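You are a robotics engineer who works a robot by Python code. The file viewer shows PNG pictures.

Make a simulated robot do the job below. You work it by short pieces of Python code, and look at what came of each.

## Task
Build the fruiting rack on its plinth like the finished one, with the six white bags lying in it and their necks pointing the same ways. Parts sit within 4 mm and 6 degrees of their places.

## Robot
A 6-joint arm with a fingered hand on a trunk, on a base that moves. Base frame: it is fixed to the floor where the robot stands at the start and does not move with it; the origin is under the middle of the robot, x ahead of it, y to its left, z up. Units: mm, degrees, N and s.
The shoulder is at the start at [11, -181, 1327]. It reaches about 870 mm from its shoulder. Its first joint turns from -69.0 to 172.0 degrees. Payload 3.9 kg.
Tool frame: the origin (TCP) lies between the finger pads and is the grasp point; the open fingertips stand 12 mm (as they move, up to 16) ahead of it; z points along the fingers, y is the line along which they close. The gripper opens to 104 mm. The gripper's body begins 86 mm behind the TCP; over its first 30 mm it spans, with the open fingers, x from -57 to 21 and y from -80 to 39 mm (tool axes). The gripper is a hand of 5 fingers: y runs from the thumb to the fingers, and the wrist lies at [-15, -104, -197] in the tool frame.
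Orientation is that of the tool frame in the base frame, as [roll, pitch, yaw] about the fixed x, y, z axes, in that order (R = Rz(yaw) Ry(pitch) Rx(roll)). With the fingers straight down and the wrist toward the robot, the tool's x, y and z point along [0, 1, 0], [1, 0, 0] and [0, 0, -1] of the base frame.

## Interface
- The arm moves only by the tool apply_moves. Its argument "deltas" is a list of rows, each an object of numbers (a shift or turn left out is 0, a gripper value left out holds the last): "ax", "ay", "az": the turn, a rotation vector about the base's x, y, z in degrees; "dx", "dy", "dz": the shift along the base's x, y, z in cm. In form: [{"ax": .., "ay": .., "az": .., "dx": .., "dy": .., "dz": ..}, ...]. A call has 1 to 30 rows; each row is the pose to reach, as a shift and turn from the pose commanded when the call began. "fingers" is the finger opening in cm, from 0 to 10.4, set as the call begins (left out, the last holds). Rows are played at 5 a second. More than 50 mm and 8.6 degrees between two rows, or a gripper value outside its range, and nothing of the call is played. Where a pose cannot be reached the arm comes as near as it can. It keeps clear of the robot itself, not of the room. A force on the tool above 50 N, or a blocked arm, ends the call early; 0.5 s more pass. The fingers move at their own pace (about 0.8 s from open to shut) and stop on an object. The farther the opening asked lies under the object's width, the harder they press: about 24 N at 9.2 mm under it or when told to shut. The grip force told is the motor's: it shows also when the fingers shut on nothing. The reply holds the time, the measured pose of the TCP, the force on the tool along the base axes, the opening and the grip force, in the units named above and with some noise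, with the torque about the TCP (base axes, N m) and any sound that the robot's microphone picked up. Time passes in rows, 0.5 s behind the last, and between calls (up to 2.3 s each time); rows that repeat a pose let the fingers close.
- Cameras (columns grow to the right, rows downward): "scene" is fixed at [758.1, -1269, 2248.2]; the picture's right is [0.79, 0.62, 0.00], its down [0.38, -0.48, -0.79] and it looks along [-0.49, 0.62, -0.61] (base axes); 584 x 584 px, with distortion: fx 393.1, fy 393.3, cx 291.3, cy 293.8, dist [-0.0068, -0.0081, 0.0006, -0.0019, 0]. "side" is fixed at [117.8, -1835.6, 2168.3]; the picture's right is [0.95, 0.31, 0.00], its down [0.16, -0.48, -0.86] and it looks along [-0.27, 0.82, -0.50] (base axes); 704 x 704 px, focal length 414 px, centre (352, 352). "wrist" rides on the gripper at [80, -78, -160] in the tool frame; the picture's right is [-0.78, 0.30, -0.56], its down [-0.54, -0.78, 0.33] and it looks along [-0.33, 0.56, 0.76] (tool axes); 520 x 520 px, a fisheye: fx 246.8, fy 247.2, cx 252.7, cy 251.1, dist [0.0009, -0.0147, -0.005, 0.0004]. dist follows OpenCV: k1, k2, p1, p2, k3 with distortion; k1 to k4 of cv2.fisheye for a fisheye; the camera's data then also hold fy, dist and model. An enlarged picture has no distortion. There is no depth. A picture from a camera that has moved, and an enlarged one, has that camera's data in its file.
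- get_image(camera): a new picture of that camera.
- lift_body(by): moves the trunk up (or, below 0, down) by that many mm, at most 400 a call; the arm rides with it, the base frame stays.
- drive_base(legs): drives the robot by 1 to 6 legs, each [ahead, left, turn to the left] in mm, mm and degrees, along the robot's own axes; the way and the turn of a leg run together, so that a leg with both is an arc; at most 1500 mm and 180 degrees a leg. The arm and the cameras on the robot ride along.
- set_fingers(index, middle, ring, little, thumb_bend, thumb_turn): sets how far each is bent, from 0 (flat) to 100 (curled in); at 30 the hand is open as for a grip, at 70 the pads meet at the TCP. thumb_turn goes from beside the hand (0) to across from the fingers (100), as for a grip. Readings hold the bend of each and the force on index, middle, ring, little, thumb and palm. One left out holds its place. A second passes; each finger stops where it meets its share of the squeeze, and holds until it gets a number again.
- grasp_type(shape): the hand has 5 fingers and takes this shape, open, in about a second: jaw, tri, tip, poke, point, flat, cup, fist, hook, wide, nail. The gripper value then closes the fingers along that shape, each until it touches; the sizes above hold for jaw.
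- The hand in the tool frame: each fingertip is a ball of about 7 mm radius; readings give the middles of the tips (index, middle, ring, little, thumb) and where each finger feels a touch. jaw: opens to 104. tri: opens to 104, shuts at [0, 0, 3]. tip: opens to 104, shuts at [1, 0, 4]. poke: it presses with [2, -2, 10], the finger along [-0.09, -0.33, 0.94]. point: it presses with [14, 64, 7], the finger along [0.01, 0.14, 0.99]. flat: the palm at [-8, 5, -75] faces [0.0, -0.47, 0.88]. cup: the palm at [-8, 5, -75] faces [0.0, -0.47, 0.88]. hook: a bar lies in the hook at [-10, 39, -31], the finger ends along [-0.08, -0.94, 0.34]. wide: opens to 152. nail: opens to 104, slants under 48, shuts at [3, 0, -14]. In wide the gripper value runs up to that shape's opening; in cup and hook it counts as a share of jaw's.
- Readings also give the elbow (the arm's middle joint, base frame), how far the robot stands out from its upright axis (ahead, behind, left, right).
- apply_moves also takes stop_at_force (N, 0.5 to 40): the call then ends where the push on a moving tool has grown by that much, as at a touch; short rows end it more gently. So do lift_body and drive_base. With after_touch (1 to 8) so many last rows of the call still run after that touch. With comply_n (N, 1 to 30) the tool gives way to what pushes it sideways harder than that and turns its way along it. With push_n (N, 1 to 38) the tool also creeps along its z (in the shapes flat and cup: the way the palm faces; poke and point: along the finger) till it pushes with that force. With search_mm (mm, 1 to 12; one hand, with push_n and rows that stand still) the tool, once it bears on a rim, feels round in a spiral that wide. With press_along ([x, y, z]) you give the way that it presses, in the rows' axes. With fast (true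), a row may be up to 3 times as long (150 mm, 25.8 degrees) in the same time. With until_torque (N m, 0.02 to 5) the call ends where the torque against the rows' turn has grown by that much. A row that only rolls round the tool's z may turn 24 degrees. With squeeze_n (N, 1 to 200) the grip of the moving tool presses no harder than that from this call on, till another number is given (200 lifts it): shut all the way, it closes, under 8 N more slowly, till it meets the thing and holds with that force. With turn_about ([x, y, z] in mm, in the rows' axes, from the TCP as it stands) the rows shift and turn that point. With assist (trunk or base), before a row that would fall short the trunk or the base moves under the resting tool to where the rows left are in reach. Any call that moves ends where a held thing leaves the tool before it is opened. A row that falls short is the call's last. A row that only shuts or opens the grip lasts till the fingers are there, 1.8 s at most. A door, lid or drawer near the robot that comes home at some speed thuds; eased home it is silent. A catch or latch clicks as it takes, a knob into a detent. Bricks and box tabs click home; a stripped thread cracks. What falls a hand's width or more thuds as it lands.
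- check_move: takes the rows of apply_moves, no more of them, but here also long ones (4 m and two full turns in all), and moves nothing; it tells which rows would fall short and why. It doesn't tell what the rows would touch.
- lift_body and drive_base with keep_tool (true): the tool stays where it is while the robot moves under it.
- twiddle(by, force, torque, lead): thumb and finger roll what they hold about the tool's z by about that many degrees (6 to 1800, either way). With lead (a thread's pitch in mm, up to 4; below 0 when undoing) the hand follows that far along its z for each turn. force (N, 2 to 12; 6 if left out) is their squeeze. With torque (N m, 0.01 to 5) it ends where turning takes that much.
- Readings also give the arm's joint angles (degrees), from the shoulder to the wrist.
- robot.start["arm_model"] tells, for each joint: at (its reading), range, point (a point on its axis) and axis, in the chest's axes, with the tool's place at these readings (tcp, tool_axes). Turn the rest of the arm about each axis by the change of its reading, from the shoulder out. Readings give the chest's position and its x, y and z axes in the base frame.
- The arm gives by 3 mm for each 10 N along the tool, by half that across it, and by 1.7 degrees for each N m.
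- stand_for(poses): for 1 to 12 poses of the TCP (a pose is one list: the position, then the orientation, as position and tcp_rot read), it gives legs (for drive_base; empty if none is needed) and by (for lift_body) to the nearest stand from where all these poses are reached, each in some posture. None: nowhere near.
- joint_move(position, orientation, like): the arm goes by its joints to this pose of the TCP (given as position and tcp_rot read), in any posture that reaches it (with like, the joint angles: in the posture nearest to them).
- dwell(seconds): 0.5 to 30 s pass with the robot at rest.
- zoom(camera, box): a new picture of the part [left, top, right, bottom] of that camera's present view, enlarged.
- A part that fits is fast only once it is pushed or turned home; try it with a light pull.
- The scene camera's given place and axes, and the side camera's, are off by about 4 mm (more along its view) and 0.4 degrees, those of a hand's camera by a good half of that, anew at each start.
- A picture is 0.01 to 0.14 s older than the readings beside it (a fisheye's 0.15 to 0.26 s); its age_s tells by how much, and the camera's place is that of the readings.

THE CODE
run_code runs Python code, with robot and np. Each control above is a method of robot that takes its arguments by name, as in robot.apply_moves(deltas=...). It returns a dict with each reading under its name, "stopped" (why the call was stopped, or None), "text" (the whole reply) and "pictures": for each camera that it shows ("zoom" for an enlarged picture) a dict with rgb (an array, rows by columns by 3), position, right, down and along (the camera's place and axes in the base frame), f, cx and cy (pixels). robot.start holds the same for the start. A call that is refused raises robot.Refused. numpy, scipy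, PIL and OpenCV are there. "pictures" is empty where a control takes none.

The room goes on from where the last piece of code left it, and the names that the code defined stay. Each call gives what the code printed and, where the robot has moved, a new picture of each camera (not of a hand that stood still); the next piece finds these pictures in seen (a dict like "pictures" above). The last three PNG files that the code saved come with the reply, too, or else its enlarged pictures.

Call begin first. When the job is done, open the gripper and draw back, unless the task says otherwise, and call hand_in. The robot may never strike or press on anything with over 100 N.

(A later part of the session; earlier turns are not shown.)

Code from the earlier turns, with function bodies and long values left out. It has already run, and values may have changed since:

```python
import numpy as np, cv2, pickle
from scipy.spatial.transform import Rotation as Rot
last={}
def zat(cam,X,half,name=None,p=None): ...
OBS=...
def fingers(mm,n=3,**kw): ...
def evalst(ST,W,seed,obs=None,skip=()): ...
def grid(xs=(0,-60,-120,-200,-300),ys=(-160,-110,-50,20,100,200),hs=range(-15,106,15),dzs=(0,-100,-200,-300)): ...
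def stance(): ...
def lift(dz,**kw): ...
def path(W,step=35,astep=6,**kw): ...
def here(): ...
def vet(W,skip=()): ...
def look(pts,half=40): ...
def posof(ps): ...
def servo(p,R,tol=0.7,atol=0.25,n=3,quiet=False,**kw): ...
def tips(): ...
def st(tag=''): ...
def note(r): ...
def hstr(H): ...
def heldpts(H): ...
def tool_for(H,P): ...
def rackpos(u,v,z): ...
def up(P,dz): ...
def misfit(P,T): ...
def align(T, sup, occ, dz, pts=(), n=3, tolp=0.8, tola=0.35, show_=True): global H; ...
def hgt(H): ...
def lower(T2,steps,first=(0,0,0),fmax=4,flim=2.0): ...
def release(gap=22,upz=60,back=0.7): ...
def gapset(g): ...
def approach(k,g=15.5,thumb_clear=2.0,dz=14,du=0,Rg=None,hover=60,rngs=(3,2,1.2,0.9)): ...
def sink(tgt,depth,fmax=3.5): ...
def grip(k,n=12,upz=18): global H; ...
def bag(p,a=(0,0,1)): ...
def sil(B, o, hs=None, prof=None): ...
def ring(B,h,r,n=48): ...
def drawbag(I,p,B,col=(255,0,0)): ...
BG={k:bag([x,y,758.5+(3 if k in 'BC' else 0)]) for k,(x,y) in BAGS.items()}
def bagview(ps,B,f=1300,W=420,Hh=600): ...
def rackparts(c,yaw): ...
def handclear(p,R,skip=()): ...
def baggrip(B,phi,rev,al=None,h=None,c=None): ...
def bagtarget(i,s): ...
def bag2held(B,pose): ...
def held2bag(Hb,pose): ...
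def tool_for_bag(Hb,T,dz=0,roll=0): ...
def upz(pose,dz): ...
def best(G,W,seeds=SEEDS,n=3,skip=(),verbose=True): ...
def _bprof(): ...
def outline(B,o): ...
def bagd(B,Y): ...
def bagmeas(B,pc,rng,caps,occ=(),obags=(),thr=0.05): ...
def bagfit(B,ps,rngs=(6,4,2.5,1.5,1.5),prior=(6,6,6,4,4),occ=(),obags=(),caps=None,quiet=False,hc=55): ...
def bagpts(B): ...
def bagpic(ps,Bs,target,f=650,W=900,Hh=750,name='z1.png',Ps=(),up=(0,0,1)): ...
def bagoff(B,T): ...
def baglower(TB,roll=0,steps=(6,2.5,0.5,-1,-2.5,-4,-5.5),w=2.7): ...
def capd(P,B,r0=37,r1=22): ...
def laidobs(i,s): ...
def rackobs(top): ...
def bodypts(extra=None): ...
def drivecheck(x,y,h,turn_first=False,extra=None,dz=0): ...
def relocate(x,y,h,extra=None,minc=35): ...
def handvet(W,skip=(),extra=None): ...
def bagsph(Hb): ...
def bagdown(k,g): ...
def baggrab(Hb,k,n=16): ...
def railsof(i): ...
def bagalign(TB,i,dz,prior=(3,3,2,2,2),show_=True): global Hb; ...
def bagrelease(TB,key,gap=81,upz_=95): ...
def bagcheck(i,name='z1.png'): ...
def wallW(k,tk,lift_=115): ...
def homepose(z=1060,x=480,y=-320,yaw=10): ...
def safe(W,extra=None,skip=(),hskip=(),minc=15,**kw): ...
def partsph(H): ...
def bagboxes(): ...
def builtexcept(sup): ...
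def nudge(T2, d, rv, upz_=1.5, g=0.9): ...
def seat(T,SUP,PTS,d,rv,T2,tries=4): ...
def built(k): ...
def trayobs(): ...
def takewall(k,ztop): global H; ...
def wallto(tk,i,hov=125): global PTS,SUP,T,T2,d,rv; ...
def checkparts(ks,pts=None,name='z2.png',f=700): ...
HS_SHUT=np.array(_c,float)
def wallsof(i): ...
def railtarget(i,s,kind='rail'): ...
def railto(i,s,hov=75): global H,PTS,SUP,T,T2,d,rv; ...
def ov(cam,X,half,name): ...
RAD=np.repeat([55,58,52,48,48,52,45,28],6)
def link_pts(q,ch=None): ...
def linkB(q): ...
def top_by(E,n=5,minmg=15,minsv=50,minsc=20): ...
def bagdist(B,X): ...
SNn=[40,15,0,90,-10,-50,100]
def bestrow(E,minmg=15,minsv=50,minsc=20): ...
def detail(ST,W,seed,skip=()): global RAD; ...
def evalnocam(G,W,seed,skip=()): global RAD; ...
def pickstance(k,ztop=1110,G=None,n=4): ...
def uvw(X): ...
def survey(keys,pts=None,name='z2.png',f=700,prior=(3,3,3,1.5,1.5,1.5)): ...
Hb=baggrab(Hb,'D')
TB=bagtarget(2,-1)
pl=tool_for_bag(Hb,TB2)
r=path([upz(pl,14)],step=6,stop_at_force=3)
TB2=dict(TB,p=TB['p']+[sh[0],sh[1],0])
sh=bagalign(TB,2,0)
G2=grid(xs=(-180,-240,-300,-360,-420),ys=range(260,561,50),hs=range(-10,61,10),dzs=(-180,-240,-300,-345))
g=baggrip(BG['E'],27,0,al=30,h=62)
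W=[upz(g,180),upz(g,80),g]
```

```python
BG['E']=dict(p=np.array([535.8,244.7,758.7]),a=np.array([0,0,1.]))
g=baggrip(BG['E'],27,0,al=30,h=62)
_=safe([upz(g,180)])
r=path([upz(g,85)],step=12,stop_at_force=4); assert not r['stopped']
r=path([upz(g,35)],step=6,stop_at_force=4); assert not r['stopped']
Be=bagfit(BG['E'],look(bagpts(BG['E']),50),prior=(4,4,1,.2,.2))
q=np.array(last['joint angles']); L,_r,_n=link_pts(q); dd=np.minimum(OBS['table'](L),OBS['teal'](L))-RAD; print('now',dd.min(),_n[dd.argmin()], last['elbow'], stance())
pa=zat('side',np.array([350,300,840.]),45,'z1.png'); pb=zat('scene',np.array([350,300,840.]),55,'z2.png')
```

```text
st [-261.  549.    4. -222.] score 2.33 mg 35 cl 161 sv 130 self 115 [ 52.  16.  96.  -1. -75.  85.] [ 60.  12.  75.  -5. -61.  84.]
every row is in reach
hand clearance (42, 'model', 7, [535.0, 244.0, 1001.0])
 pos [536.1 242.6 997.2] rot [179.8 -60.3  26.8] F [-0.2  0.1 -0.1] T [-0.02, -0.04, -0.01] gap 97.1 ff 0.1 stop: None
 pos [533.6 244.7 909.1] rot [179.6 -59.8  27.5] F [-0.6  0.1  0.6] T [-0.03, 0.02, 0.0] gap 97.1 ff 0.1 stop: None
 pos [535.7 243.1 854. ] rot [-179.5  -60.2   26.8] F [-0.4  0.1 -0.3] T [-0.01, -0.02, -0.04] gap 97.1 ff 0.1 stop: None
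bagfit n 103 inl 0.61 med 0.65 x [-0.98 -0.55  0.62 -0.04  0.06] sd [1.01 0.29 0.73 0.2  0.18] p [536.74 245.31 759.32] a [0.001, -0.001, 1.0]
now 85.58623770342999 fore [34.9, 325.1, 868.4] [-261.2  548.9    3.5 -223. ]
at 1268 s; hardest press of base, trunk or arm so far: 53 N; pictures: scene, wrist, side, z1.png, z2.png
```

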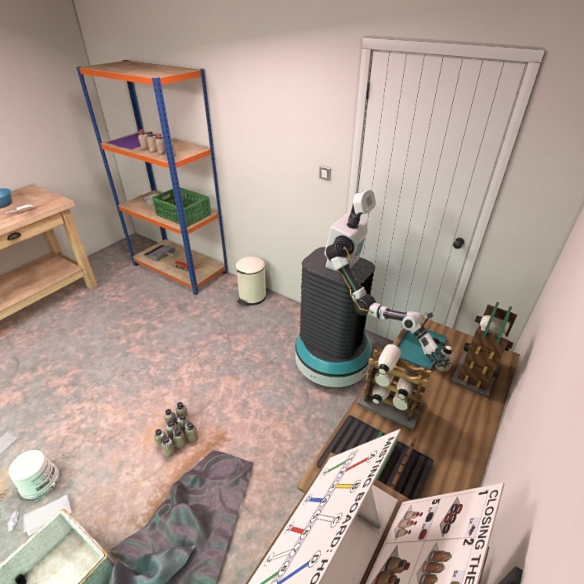

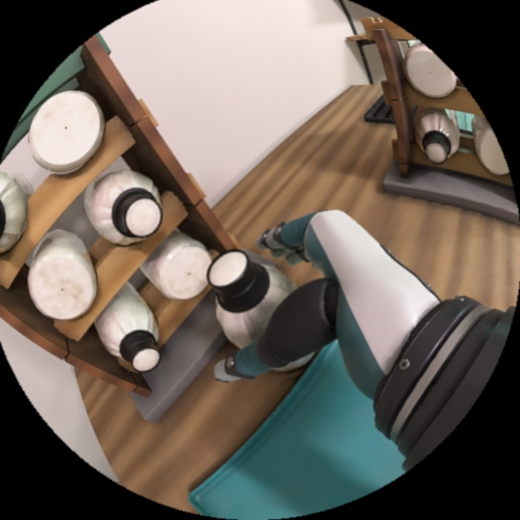

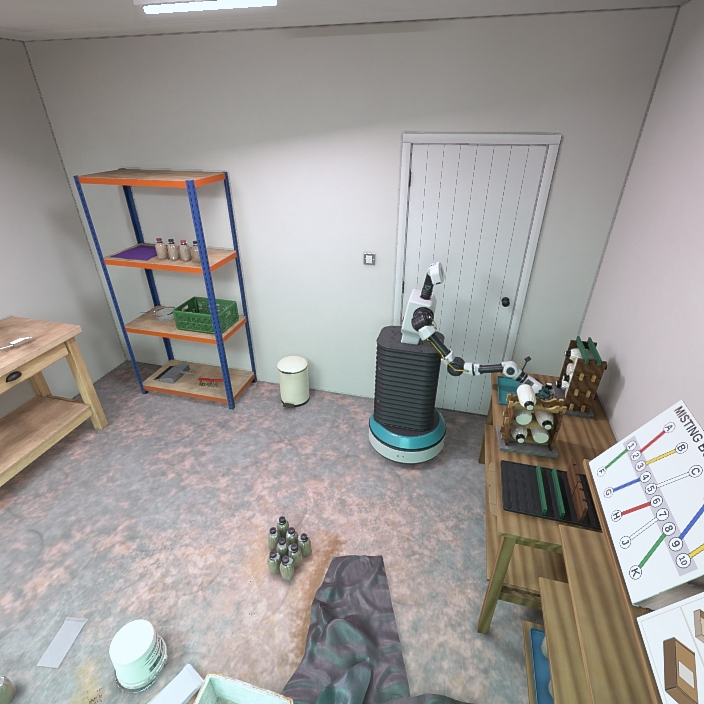

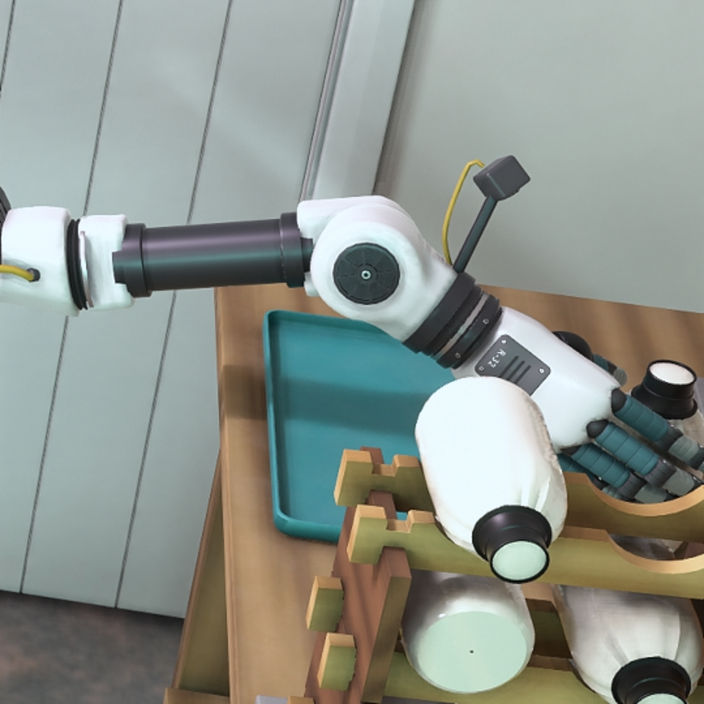

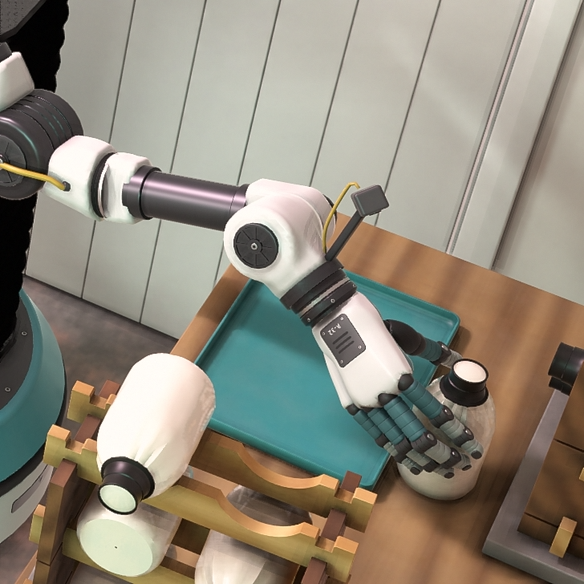

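```python
r=path([upz(g,5)],step=5,stop_at_force=3); assert not r['stopped']
servo(g[0],g[1],n=2,stop_at_force=3)
st()
ps=look(bagpts(BG['E']),55)
Bc=bagfit(BG['E'],ps,prior=(2,2,1,.2,.2))
Hb=bag2held(Bc,posof(ps)); print(Hb)
Hb=baggrab(Hb,'E'); print(Hb)
```

```text
pos [534.  243.5 827.4] rot [-179.8  -60.2   26.5] F [ 0.3  0.1 -0.8] T [0.02, -0.01, 0.0] gap 97.1 ff 0.0 stop: None
servo 2 at [535.19 245.01 820.92] err [-0.28 -0.77 -0.22] [-0.04 -0.3  -0.08] F [-0.3, -1.2, -0.4]
 p [535.19 245.01 820.92] F [ 0.1   0.02 -0.04] T [-0.01, 0.03, 0.01] ff [0.0, 0.1, 0.0, 0.1, 0.1, 0.0] gap 97.1 tips [[7.1, 57.3, 3.5], [-11.5, 59.3, 4.4], [0.5, -59.8, 2.3]] 
bagfit n 120 inl 0.72 med 0.33 x [-0.98 -0.57  1.08 -0.02  0.09] sd [0.7  0.17 0.42 0.2  0.16] p [536.77 245.35 759.78] a [0.0, -0.002, 1.0]
{'p': array([-52.01,   0.63,  32.19]), 'a': array([ 0.86, -0.  , -0.5 ])}
gap 80.6 ff 0.0 [0.1, 0.1, 0.0, 0.0, 0.1, 0.1] tips [[5.2, 48.3, 3.0], [-11.3, 48.4, 3.7], [-26.5, 47.5, 1.6], [-43.0, 49.1, -15.3], [-0.3, -47.7, 2.8]] bend [38.0, 38.0, 38.0, 39.0, 40.0, 99.0]
gap 67.6 ff 4.5 [2.6, 1.7, 0.9, 0.0, 5.6, 0.1] tips [[5.6, 39.7, 4.3], [-11.5, 42.3, 5.1], [-26.8, 39.6, -0.2], [-43.4, 37.8, -12.2], [0.7, -42.3, 2.4]] bend [45.0, 43.0, 45.0, 48.0, 44.0, 99.0]
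grip p [535.1 245.  821. ] F [-0.11  0.5   0.21] T [-0.06, 0.0, -0.02] ff [7.8, 4.9, 2.3, 0.1, 15.2, 0.1] gap 64.8 tips [[5.6, 39.7, 4.3], [-11.5, 42.3, 5.1], [-1.2, -39.5, 3.4]] 
['touch: [[6.2, 34.5, 3.4], [-11.1, 37.7, 4.9], [-27.0, 34.8, 1.5], -, [-1.1, -34.6, 1.5]]']
 p [534.8  244.87 835.07] F [ 0.25  0.02 -2.38] T [0.01, 0.03, -0.01] ff [8.7, 5.3, 2.1, 0.0, 15.8, 0.0] gap 62.9 tips [[5.6, 39.7, 4.3], [-11.4, 41.4, 4.2], [-0.5, -40.9, 3.3]] 
bagfit n 105 inl 0.71 med 0.34 x [ 0.13  2.   -0.32 -0.17  1.85] sd [1.04 0.31 0.61 1.36 0.45] p [535.76 246.81 773.64] a [-0.006, -0.034, 0.999]
{'p': array([-52.44,  -1.31,  32.02]), 'a': array([ 0.86,  0.03, -0.51])}
{'p': array([-52.44,  -1.31,  32.02]), 'a': array([ 0.86,  0.03, -0.51])}
at 1287 s; hardest press of base, trunk or arm so far: 53 N; pictures: scene, wrist, side, z1.png, z2.png
```

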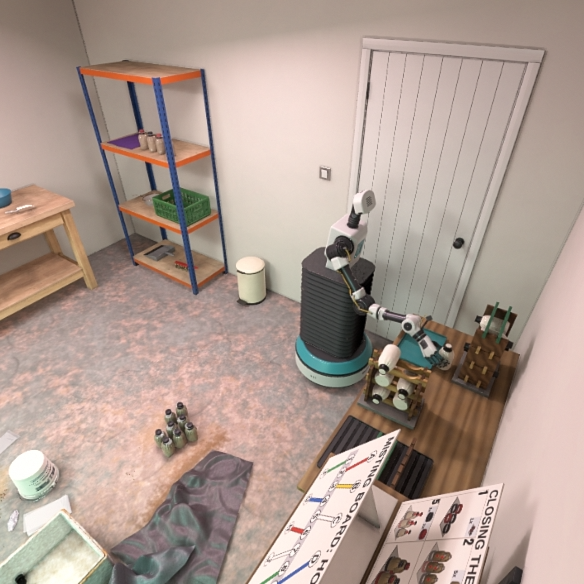

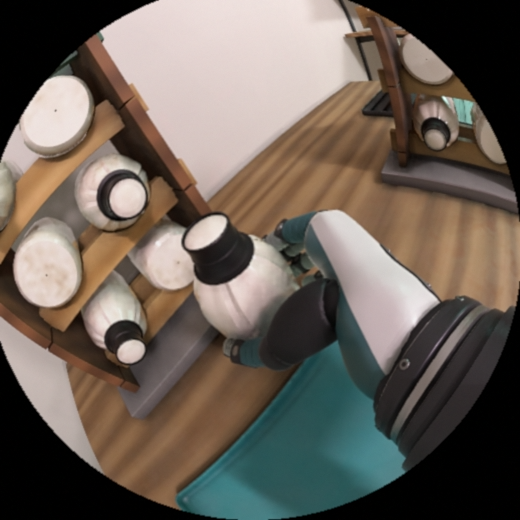

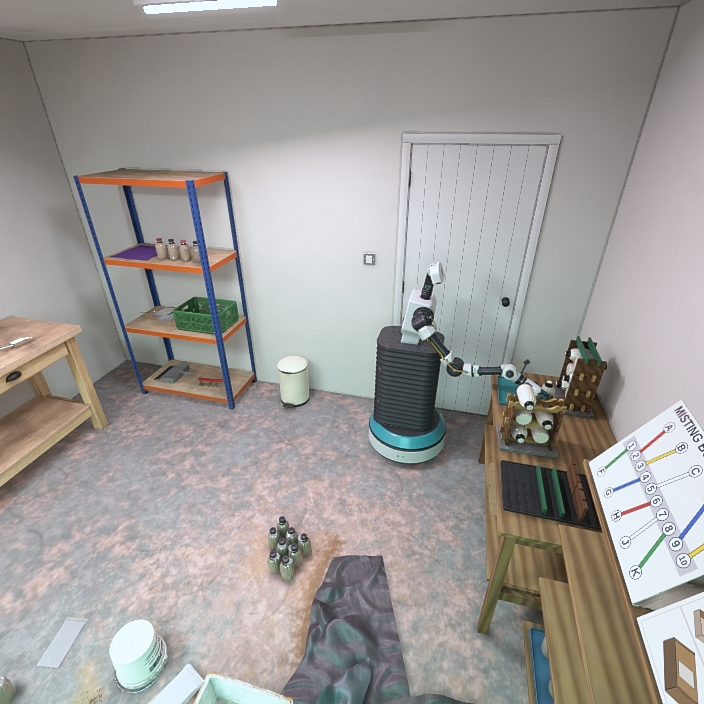

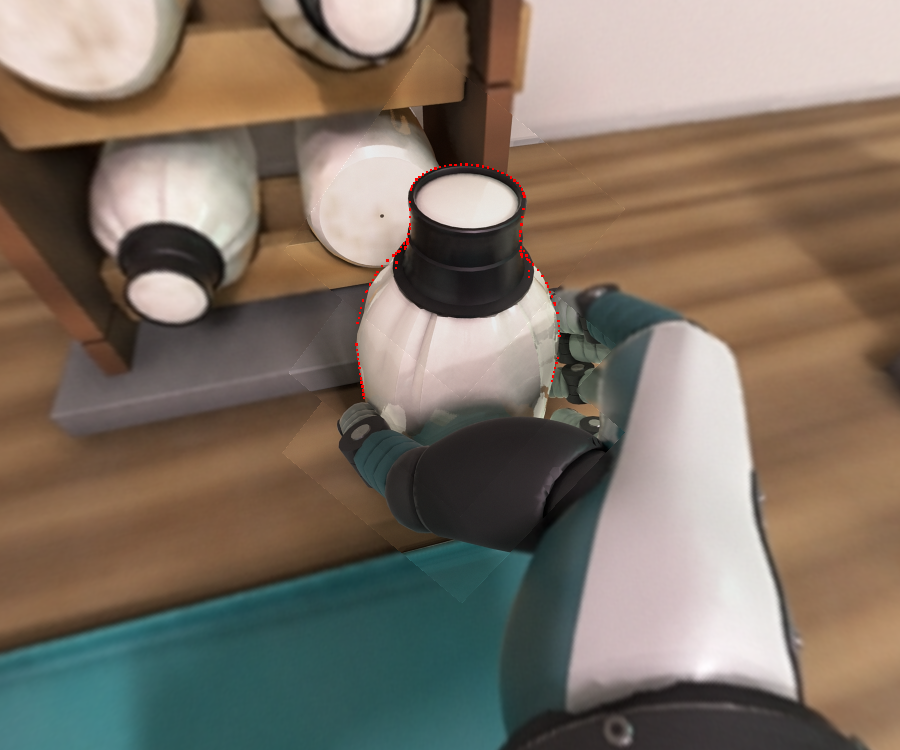

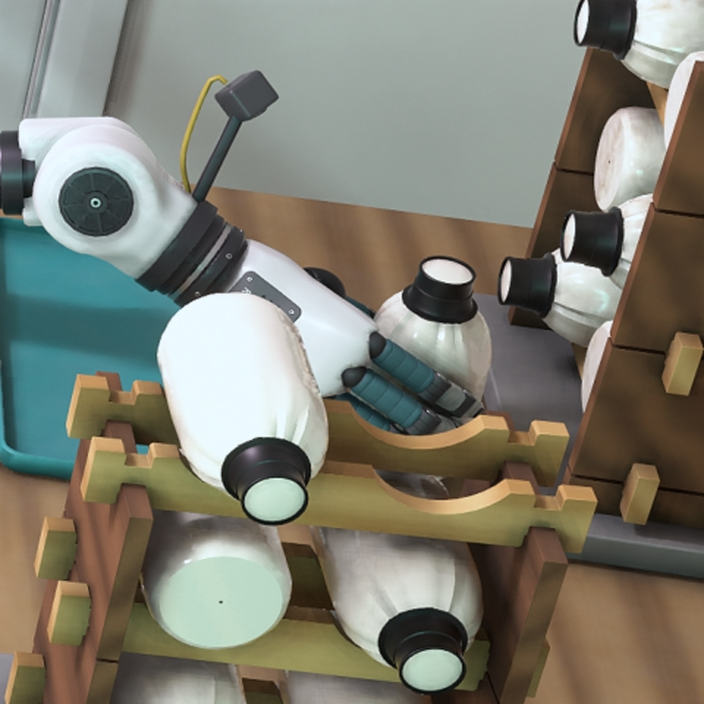

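```python
p_,R_=here()
_=safe([(p_+[-3,0,22],R_),(p_+[-45,0,70],R_),(p_+[-75,0,180],R_)],extra=bagsph(Hb),step=12,minc=3,hskip=('table','teal'),skip=('table','teal'))
lift(20); st()
TB=bagtarget(2,1); pl=tool_for_bag(Hb,TB)
print(pl[0],pl[1].as_euler('xyz',degrees=True), stance())
_=safe([(np.array([440,220,1200.]),pl[1])],extra=bagsph(Hb),step=25,astep=4)
st()
G4=grid(xs=(-120,-180,-240,-300),ys=range(100,460,50),hs=range(-10,41,5),dzs=(20,))
E=evalst(G4,[upz(pl,160),pl],last['joint angles']); top_by(E,5,minmg=22,minsv=60,minsc=50)
```

```text
st [-261.  549.    4. -223.] score 1.80 mg 34 cl 152 sv 90 self 88 [ 48.  11.  64. -10. -38.  91.] [ 51.  16.  98.  -2. -74.  85.]
every row is in reach
hand clearance (20, 'model', 'held', [535.0, 244.0, 835.0])
 pos [ 460.   243.7 1016.4] rot [179.6 -60.1  27.4] F [-0.4 -0.2 -3. ] T [0.02, 0.01, 0.0] gap 65.2 ff 15.5 stop: None
lift [-287.9, 543.2, 1349.9] pos [ 461.   241.8 1257.1] rot [179.6 -60.4  27.4] F [ 0.2 -0.3 -1.7] T [0.05, -0.01, -0.02] gap 64.6 ff 15.6 stop: None
 p [ 461.13  242.29 1258.2 ] F [ 0.2 -0.3 -1.7] T [0.05, -0.01, -0.02] ff [7.4, 5.4, 2.5, 0.1, 15.3, 0.0] gap 64.6 tips [[5.6, 39.7, 4.3], [-11.2, 41.7, 5.1], [-0.5, -40.4, 3.0]] 
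[ 475.8   -94.2  1033.17] [180.    30.97  99.3 ] [-261.2  548.9    3.5   23.3]
st [-261.  549.    4.   23.] score 1.97 mg 30 cl 295 sv 103 self 93 [ 46.  13.  86.  -4. -67.  84.] [ 61.   7.  63. -14. -81. -24.]
every row is in reach
hand clearance (138, 'model', 7, [440.0, 220.0, 1200.0])
 pos [ 439.1  222.  1201.8] rot [179.9  30.7  99.2] F [-0.3 -0.6 -1.8] T [-0.01, 0.0, -0.02] gap 64.6 ff 16.5 stop: None
 p [ 439.55  221.9  1201.73] F [-0.3 -0.6 -1.8] T [-0.01, 0.0, -0.02] ff [7.9, 5.0, 2.4, 0.0, 15.3, 0.1] gap 64.6 tips [[5.6, 39.7, 4.3], [-11.2, 41.7, 5.1], [-0.3, -40.0, 2.1]] 
   [-180.  450.    0.   20.] mg 41 cl 60 sv 61 self 135 [ 53.  24.  43.   8. -52. -36.]
   [-180.  400.   -5.   20.] mg 37 cl 60 sv 72 self 113 [ 53.  14.  46.  -1. -54. -32.]
   [-120.  450.  -10.   20.] mg 37 cl 60 sv 89 self 103 [ 48.  16.  56.   6. -58. -38.]
   [-180.  350.    0.   20.] mg 34 cl 60 sv 100 self 93 [ 44.  16.  62.  -2. -62. -26.]
   [-120.  450.   -5.   20.] mg 34 cl 60 sv 98 self 106 [ 42.  23.  63.  10. -61. -34.]
at 1302 s; hardest press of base, trunk or arm so far: 53 N; pictures: scene, wrist, side
```

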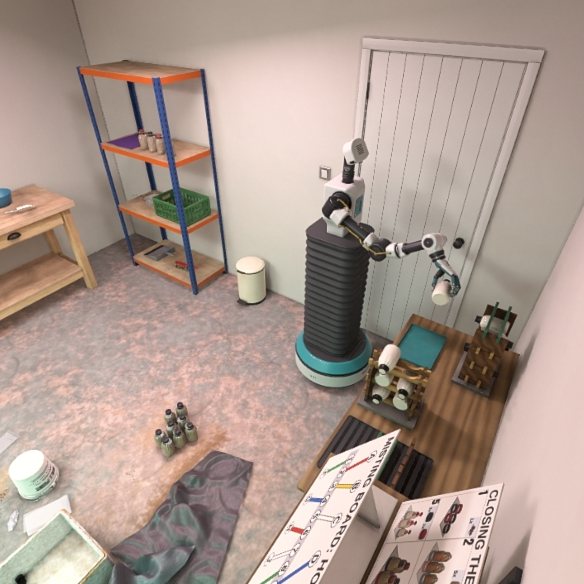

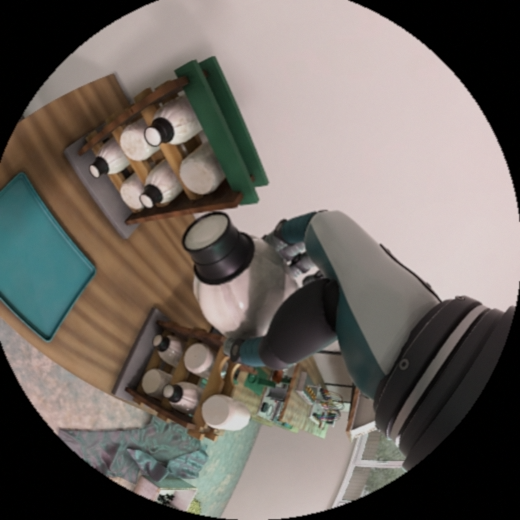

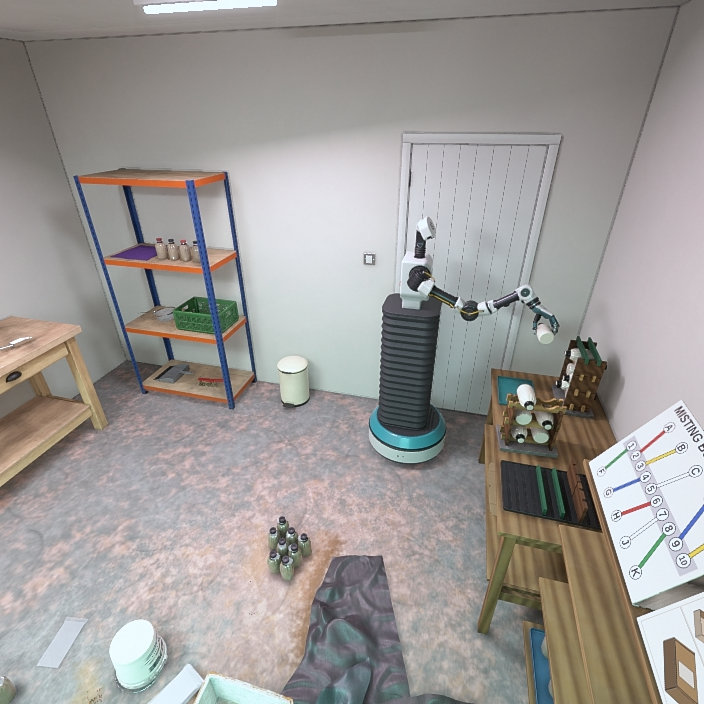

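```python
relocate(-190,330,3,extra=bagsph(Hb)); print(stance())
_=safe([upz(pl,160),upz(pl,95)],extra=bagsph(Hb),step=20,astep=4,minc=5)
_=vet([pl]); print(detail(stance(),[here(),pl],last['joint angles']))
sh=bagalign(TB,2,95,show_=False); print(sh)
TB2=dict(TB,p=TB['p']+[sh[0],sh[1],0]); pl=tool_for_bag(Hb,TB2)
servo(*upz(pl,75),n=2,stop_at_force=4)
r=path([upz(pl,40)],step=6,stop_at_force=3); assert not r['stopped']
sh=bagalign(TB,2,40); print(sh); st()
```

```text
drive clearance (129, 'model') True tool ends at [ 507.42   -3.   1201.8 ]
drive [-189.6, 327.6, 3.3] pos [ 510.9    3.6 1201.6] rot [-180.    31.    99.4] F [ 0.6  0.8 -3.3] T [-0.01, -0.01, 0.02] gap 64.6 ff 16.1 stop: None
[-189.6  327.6    3.3   23.5]
st [-190.  328.    3.   24.] score 1.92 mg 29 cl 152 sv 104 self 111 [ 61.   6.  64. -15. -81. -24.] [ 48.  18.  71.  -2. -76. -26.]
every row is in reach
hand clearance (55, 'laid2-1', 0, [476.0, -94.0, 1128.0])
 pos [ 474.8  -93.7 1128.4] rot [-180.    31.    99.4] F [ 0.5  0.3 -2.4] T [0.01, 0.04, -0.02] gap 63.5 ff 15.7 stop: None
st [-190.  328.    3.   22.] score 1.70 mg 39 cl 60 sv 104 self 90 [ 48.  18.  71.  -2. -76. -26.] [ 42.  17.  64.  -3. -63. -23.]
every row is in reach
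[('upper', 246, 'R2b'), ('elbow', 235, 'R2b'), ('f0', 176, 'laid2-1'), ('f1', 126, 'laid2-1'), ('f2', 112, 'laid2-1'), ('br', 96, 'laid2-1'), ('wr', 60, 'laid2-1'), ('cam', 98, 'laid2-1')]
bagfit n 89 inl 0.73 med 0.30 x [-0.14 -0.58  0.62  0.3  -0.72] sd [0.77 1.29 0.79 1.05 1.18] p [ 483.03 -153.29 1128.53] a [-0.128, 0.992, 0.014]
{'p': array([-51.84,  -1.72,  31.79]), 'a': array([ 0.85,  0.03, -0.53])} (array([-0.89,  1.92, 96.52]), array([0.32, 0.8 ]))
fit n 363 inl 0.85 med 0.19 x [1.45 2.39 0.17 0.17 0.03 0.28] sd [0.08 0.08 0.11 0.07 0.08 0.06] 
    rail p=[ 425.21  -86.73 1013.78] yaw -172.05 pitch 0.03 roll 0.17
rails seen shifted [-1.45 -2.39  0.17]
[-1.12 -2.56  0.17]
servo 2 at [ 474.88  -97.28 1107.5 ] err [-0.01 -0.08  0.02] [ 0.1  -0.28 -0.1 ] F [0.7, 0.2, -2.6]
 pos [ 475.4  -98.3 1072.1] rot [179.9  31.4  99.7] F [-0.2 -0.3 -3.5] T [0.02, 0.0, -0.04] gap 62.7 ff 15.7 stop: None
bagfit n 87 inl 0.78 med 0.29 x [-0.71 -1.54  0.07 -1.13 -0.4 ] sd [0.77 1.28 0.81 1.02 1.15] p [ 484.75 -157.35 1073.09] a [-0.155, 0.988, 0.013]
{'p': array([-52.39,  -1.34,  30.78]), 'a': array([ 0.85,  0.01, -0.53])} (array([-1.11, -2.33, 41.02]), array([-1.26,  0.72]))
fit n 239 inl 0.81 med 0.16 x [ 0.57  2.26 -0.5   0.12  0.08  0.25] sd [0.11 0.15 0.18 0.08 0.08 0.07] 
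    rail p=[ 426.08  -86.48 1013.14] yaw -172.08 pitch 0.08 roll 0.12
rails seen shifted [-0.57 -2.26 -0.5 ]
[-0.26 -2.32 -0.5 ]
 p [ 475.78  -97.24 1072.1 ] F [-0.05 -0.31 -2.66] T [0.0, 0.01, -0.03] ff [8.4, 5.3, 2.6, 0.0, 16.1, 0.0] gap 62.6 tips [[6.5, 38.5, 4.4], [-10.7, 41.0, 3.7], [-1.2, -39.8, 2.7]]
at 1314 s; hardest press of base, trunk or arm so far: 53 N; pictures: scene, wrist, side, z1.png
```

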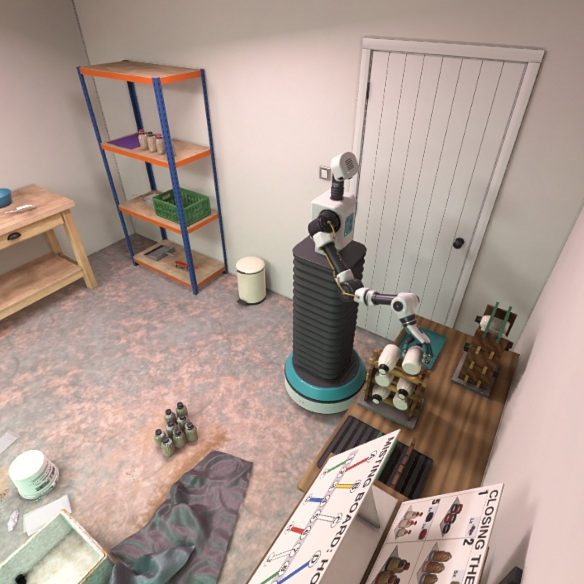

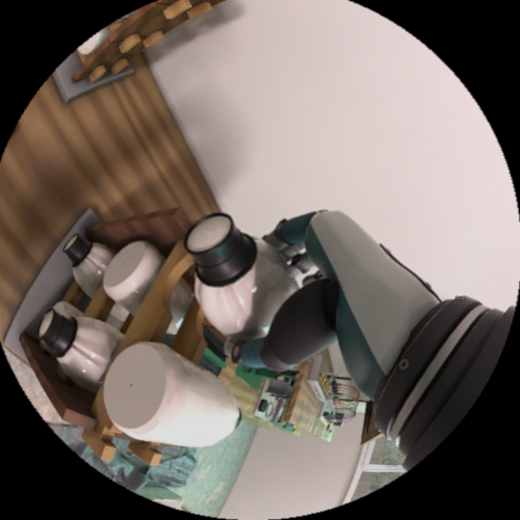

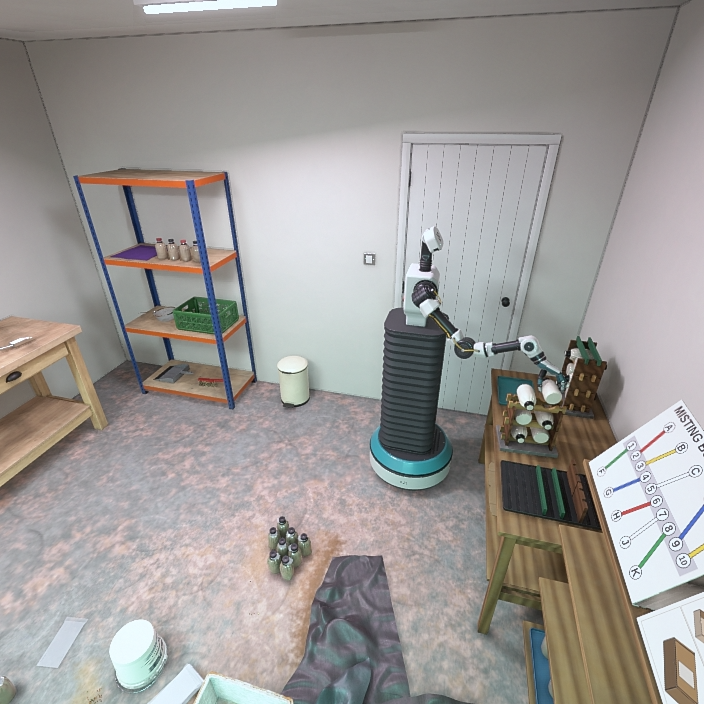

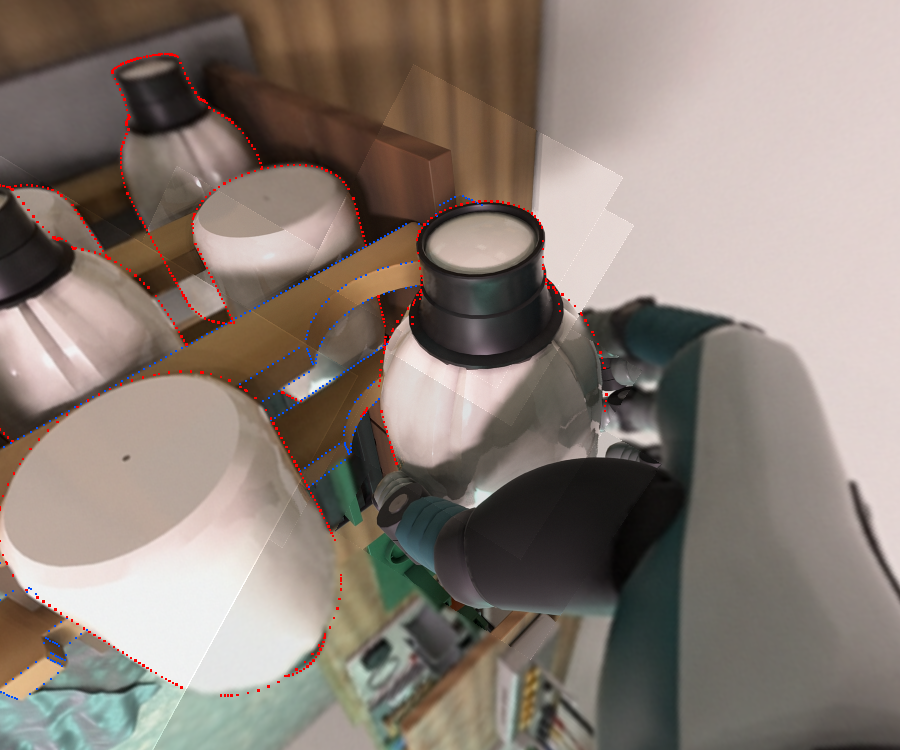

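```python
TB2=dict(TB,p=TB['p']+[sh[0],sh[1],0]); pl=tool_for_bag(Hb,TB2)
r=path([upz(pl,14)],step=5,stop_at_force=3); assert not r['stopped']
sh=bagalign(TB,2,14,show_=False); print(sh); st()
TB2=dict(TB,p=TB['p']+[sh[0],sh[1],0])
baglower(TB2,steps=(8,5,3,1.5,0,-1.5,-3))
sh=bagalign(TB,2,0); st()
```

```text
pos [ 476.   -97.1 1044.4] rot [-179.9   32.1   98.4] F [-0.4 -0.7 -2.7] T [0.0, 0.02, 0.0] gap 62.3 ff 16.2 stop: None
bagfit n 95 inl 0.65 med 0.47 x [-0.64 -0.64  0.56  0.73  0.  ] sd [0.69 1.09 0.78 1.02 1.09] p [ 481.86 -156.7  1047.05] a [-0.117, 0.993, -0.002]
{'p': array([-52.23,  -2.67,  29.92]), 'a': array([ 0.85,  0.03, -0.53])} (array([-1.95, -1.3 , 14.26]), array([ 0.95, -0.1 ]))
fit n 214 inl 0.80 med 0.15 x [ 1.5   2.44 -0.54  0.08  0.05  0.28] sd [0.11 0.15 0.13 0.08 0.07 0.08] 
    rail p=[ 425.17  -86.79 1013.12] yaw -172.05 pitch 0.05 roll 0.08
rails seen shifted [-1.5  -2.44 -0.54]
[-1.16 -2.62 -0.54]
 p [ 475.86  -96.79 1044.54] F [ 0.1   0.22 -2.27] T [0.01, 0.0, 0.04] ff [8.6, 5.2, 2.0, 0.0, 15.6, 0.0] gap 62.3 tips [[5.5, 39.5, 3.7], [-10.7, 41.0, 3.7], [0.3, -40.5, 3.3]] 
off [-0.19  2.26  8.75] [ 0.99 -0.03] F [ 0.05 -0.09 -2.66] T [0.0, 0.0, 0.0] 
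off [0.48 0.34 4.63] [ 0.99 -0.12] F [ 0.05  0.02 -2.83] T [-0.02, 0.02, -0.02] 
off [-0.32 -0.86  4.22] [ 1.01 -0.15] F [-0.61 -0.12 -2.13] T [-0.02, 0.01, -0.02] 
off [ 0.06 -0.02  2.29] [ 1.15 -0.27] F [-0.82 -0.42  0.56] T [-0.07, -0.06, -0.02] 
bagfit n 93 inl 0.72 med 0.30 x [ 0.3   0.74 -1.99 -1.31  0.72] sd [0.73 1.07 0.67 0.84 1.11] p [ 484.2  -159.46 1035.34] a [-0.137, 0.99, -0.017]
{'p': array([-53.91,  -1.17,  31.03]), 'a': array([ 0.85,  0.  , -0.52])} (array([-1.02, -4.35,  1.78]), array([-0.21, -0.99]))
fit n 201 inl 0.82 med 0.16 x [ 0.13  2.38 -0.16  0.08  0.06  0.25] sd [0.12 0.11 0.09 0.08 0.07 0.08] 
    rail p=[ 426.53  -86.54 1013.51] yaw -172.08 pitch 0.06 roll 0.08
rails seen shifted [-0.13 -2.38 -0.16]
 p [ 476.59  -97.77 1032.7 ] F [-1.26 -0.13  1.02] T [-0.05, -0.05, 0.0] ff [7.3, 4.5, 2.4, 0.0, 14.6, 0.0] gap 63.2 tips [[6.1, 38.8, 3.6], [-10.7, 41.0, 3.7], [-0.8, -40.5, 2.6]]
at 1325 s; hardest press of base, trunk or arm so far: 53 N; pictures: scene, wrist, side, z1.png
```

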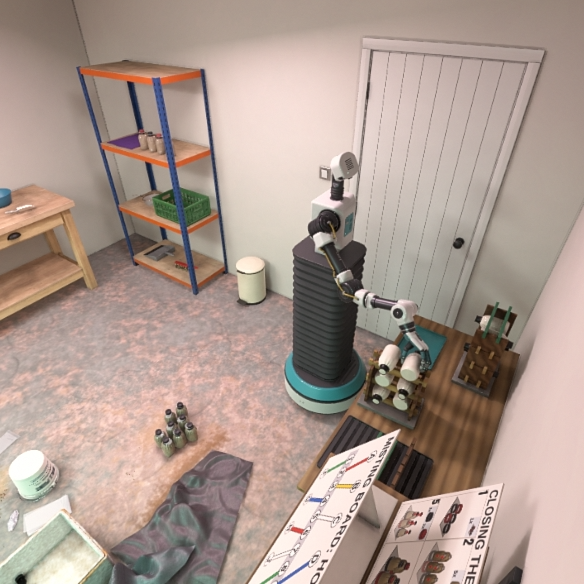

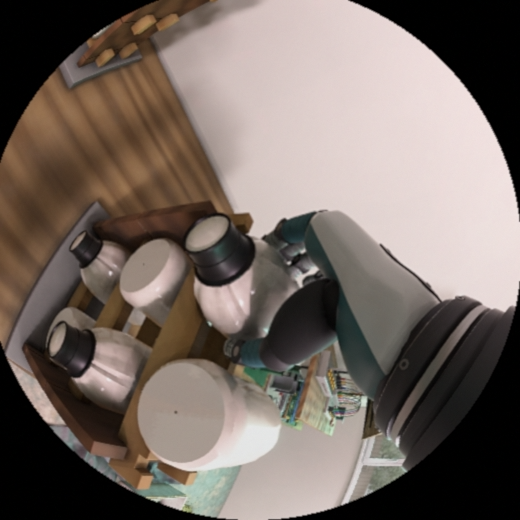

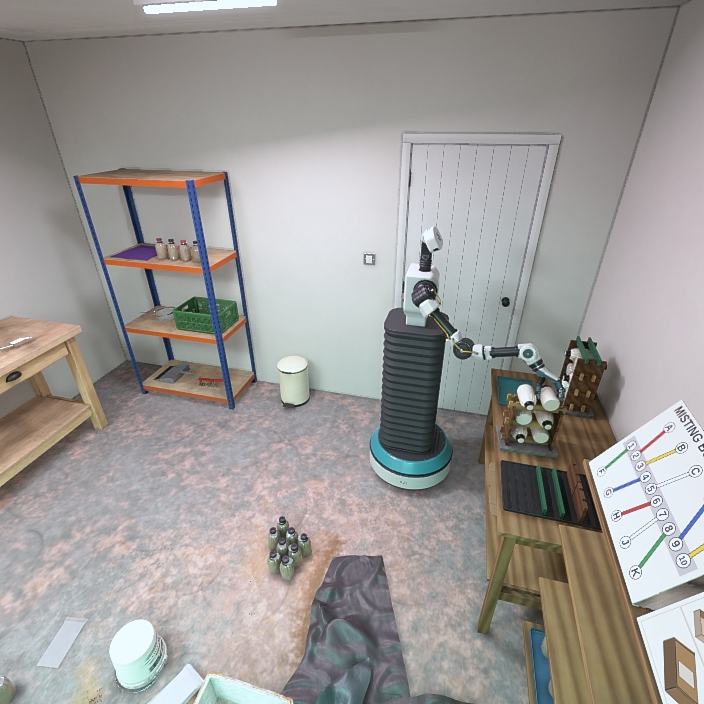

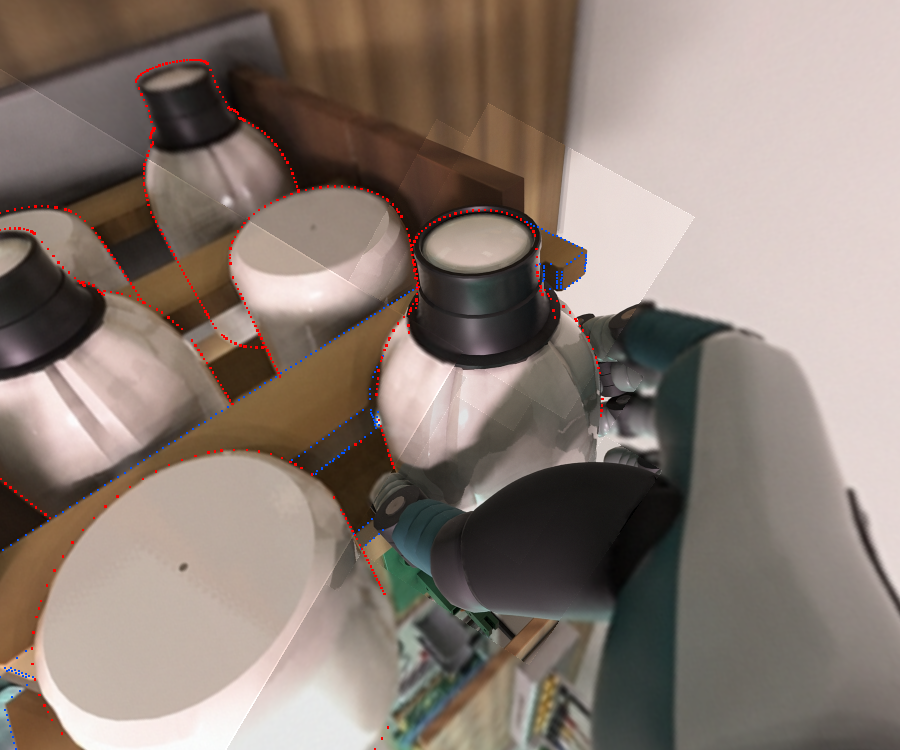

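```python
bagrelease(TB,(2,1),gap=80)
```

```text
p [ 476.45  -98.93 1031.02] F [-0.02 -0.07  0.21] T [0.03, -0.03, 0.04] ff [0.1, 0.0, 0.0, 0.1, 0.0, 0.0] gap 79.5 tips [[5.5, 46.1, 4.0], [-12.0, 47.9, 4.2], [0.2, -48.3, 2.3]] 
gap 79.5 ff 0.0 [0.1, 0.0, 0.0, 0.1, 0.0, 0.0] tips [[5.5, 46.1, 4.0], [-12.0, 47.9, 4.2], [-27.1, 48.4, 0.9], [-43.1, 47.6, -14.7], [0.2, -48.3, 2.3]] bend [39.0, 39.0, 39.0, 39.0, 40.0, 99.0]
 p [ 475.83  -98.48 1043.16] F [ 0.14 -0.03 -0.31] T [0.02, 0.0, 0.05] ff [0.0, 0.0, 0.0, 0.0, 0.0, 0.0] gap 79.5 tips [[5.5, 46.1, 4.0], [-12.0, 47.9, 4.2], [0.2, -48.3, 2.3]] 
fit n 275 inl 0.84 med 0.16 x [-0.11  1.38 -0.43  0.11  0.04  0.33] sd [0.08 0.08 0.11 0.08 0.07 0.05] 
    rail p=[ 426.59  -85.53 1013.22] yaw -172.00 pitch 0.04 roll 0.11
bagfit n 162 inl 0.82 med 0.11 x [-0.14  0.61  0.5  -0.2  -0.59] sd [0.14 0.47 0.37 0.22 0.34] p [ 376.26  -70.62 1032.59] a [0.137, -0.991, 0.01]
(2, -1) off its place [ 0.12 -0.5  -0.67] [0.2  0.59]
bagfit n 185 inl 0.83 med 0.29 x [-0.2   1.04 -1.54 -0.43  0.53] sd [0.22 0.47 0.36 0.26 0.5 ] p [ 485.15 -157.89 1033.24] a [-0.141, 0.99, -0.009]
(2, 1) off its place [-0.16 -1.54 -1.  ] [-0.43 -0.53]
at 1334 s; hardest press of base, trunk or arm so far: 53 N; pictures: scene, wrist, side, z1.png
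```

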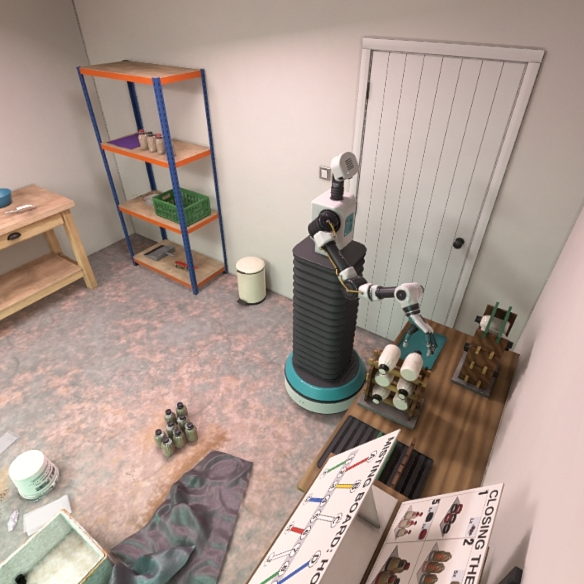

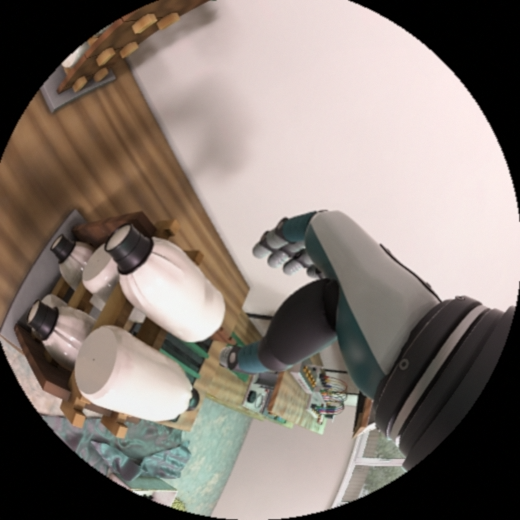

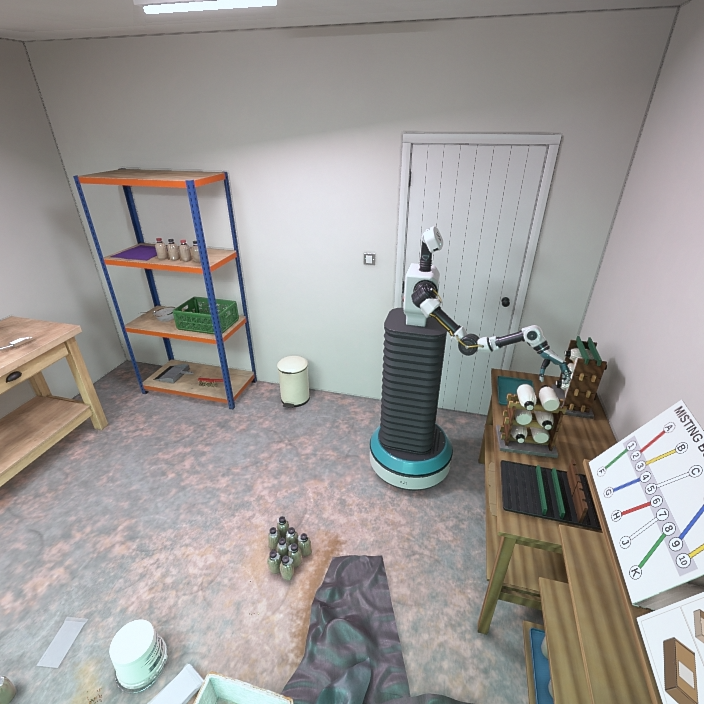

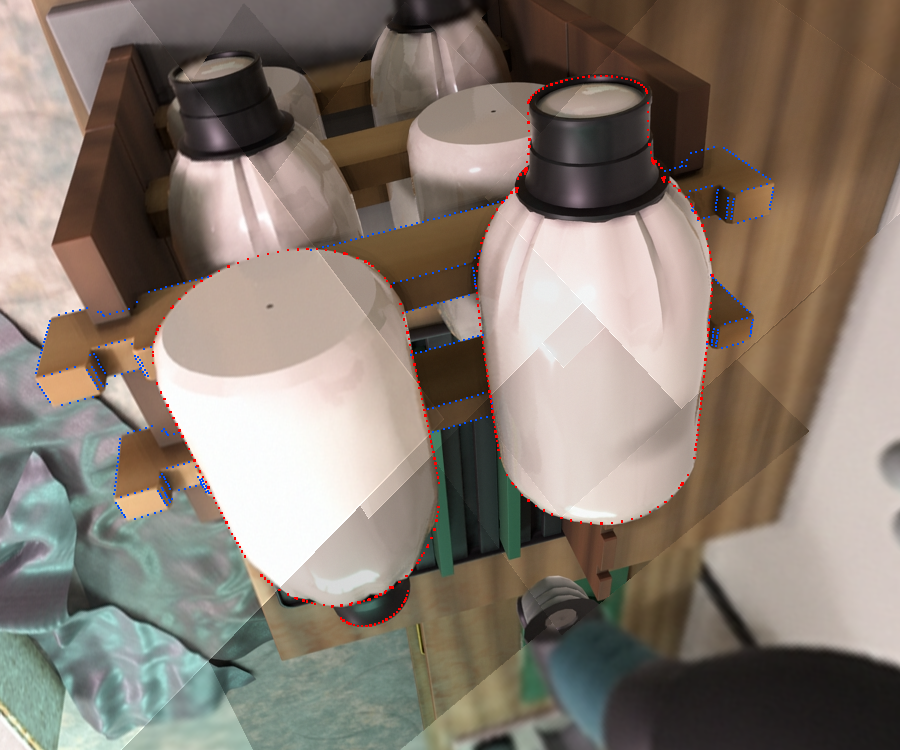

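```python
_=safe([upz(here(),60)])
HS=HS_SHUT
note(robot.grasp_type(shape='tri')); fingers(24,5)
_=safe([(np.array([540,-150,1170.]),Rot.from_euler('xyz',[180,10,98],degrees=True))])
bagcheck(2)
sv_=survey(['plinth','R0b','W0a','R1b','W1a','W1b','R2a','R2b'])
```

```text
st [-190.  328.    3.   23.] score 2.14 mg 34 cl 150 sv 107 self 110 [ 49.  18.  69.  -4. -74. -25.] [ 55.  18.  70.  -4. -81. -28.]
every row is in reach
hand clearance (54, 'laid2-1', 0, [477.0, -98.0, 1126.0])
 pos [ 475.5 -101.1 1186.2] rot [-179.8   32.3   98.3] F [-0.5  0.1  0.2] T [0.03, -0.05, -0.01] gap 79.5 ff 0.0 stop: None
none
would fall short: row 3 (row 3: the arm is stretched; short by 19.0 mm and 5.0 degrees; no clear posture reaches the last pose from here; it does with the base 100.0 mm ahead and 0.0 to the left; it does with the tool turned by [-18.0, -24.0, 4.0] degrees about the base axes; with assist the robot looks for a place from which the rows are in reach)
hand clearance (95, 'laid2+1', 0, [527.0, -140.0, 1173.0])
Traceback (most recent call last):
  File "code178", line 4, in <module>
    _=safe([(np.array([540,-150,1170.]),Rot.from_euler('xyz',[180,10,98],degrees=True))])
RuntimeError: not safe
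at 1338 s; hardest press of base, trunk or arm so far: 53 N; pictures: scene, wrist, side
```

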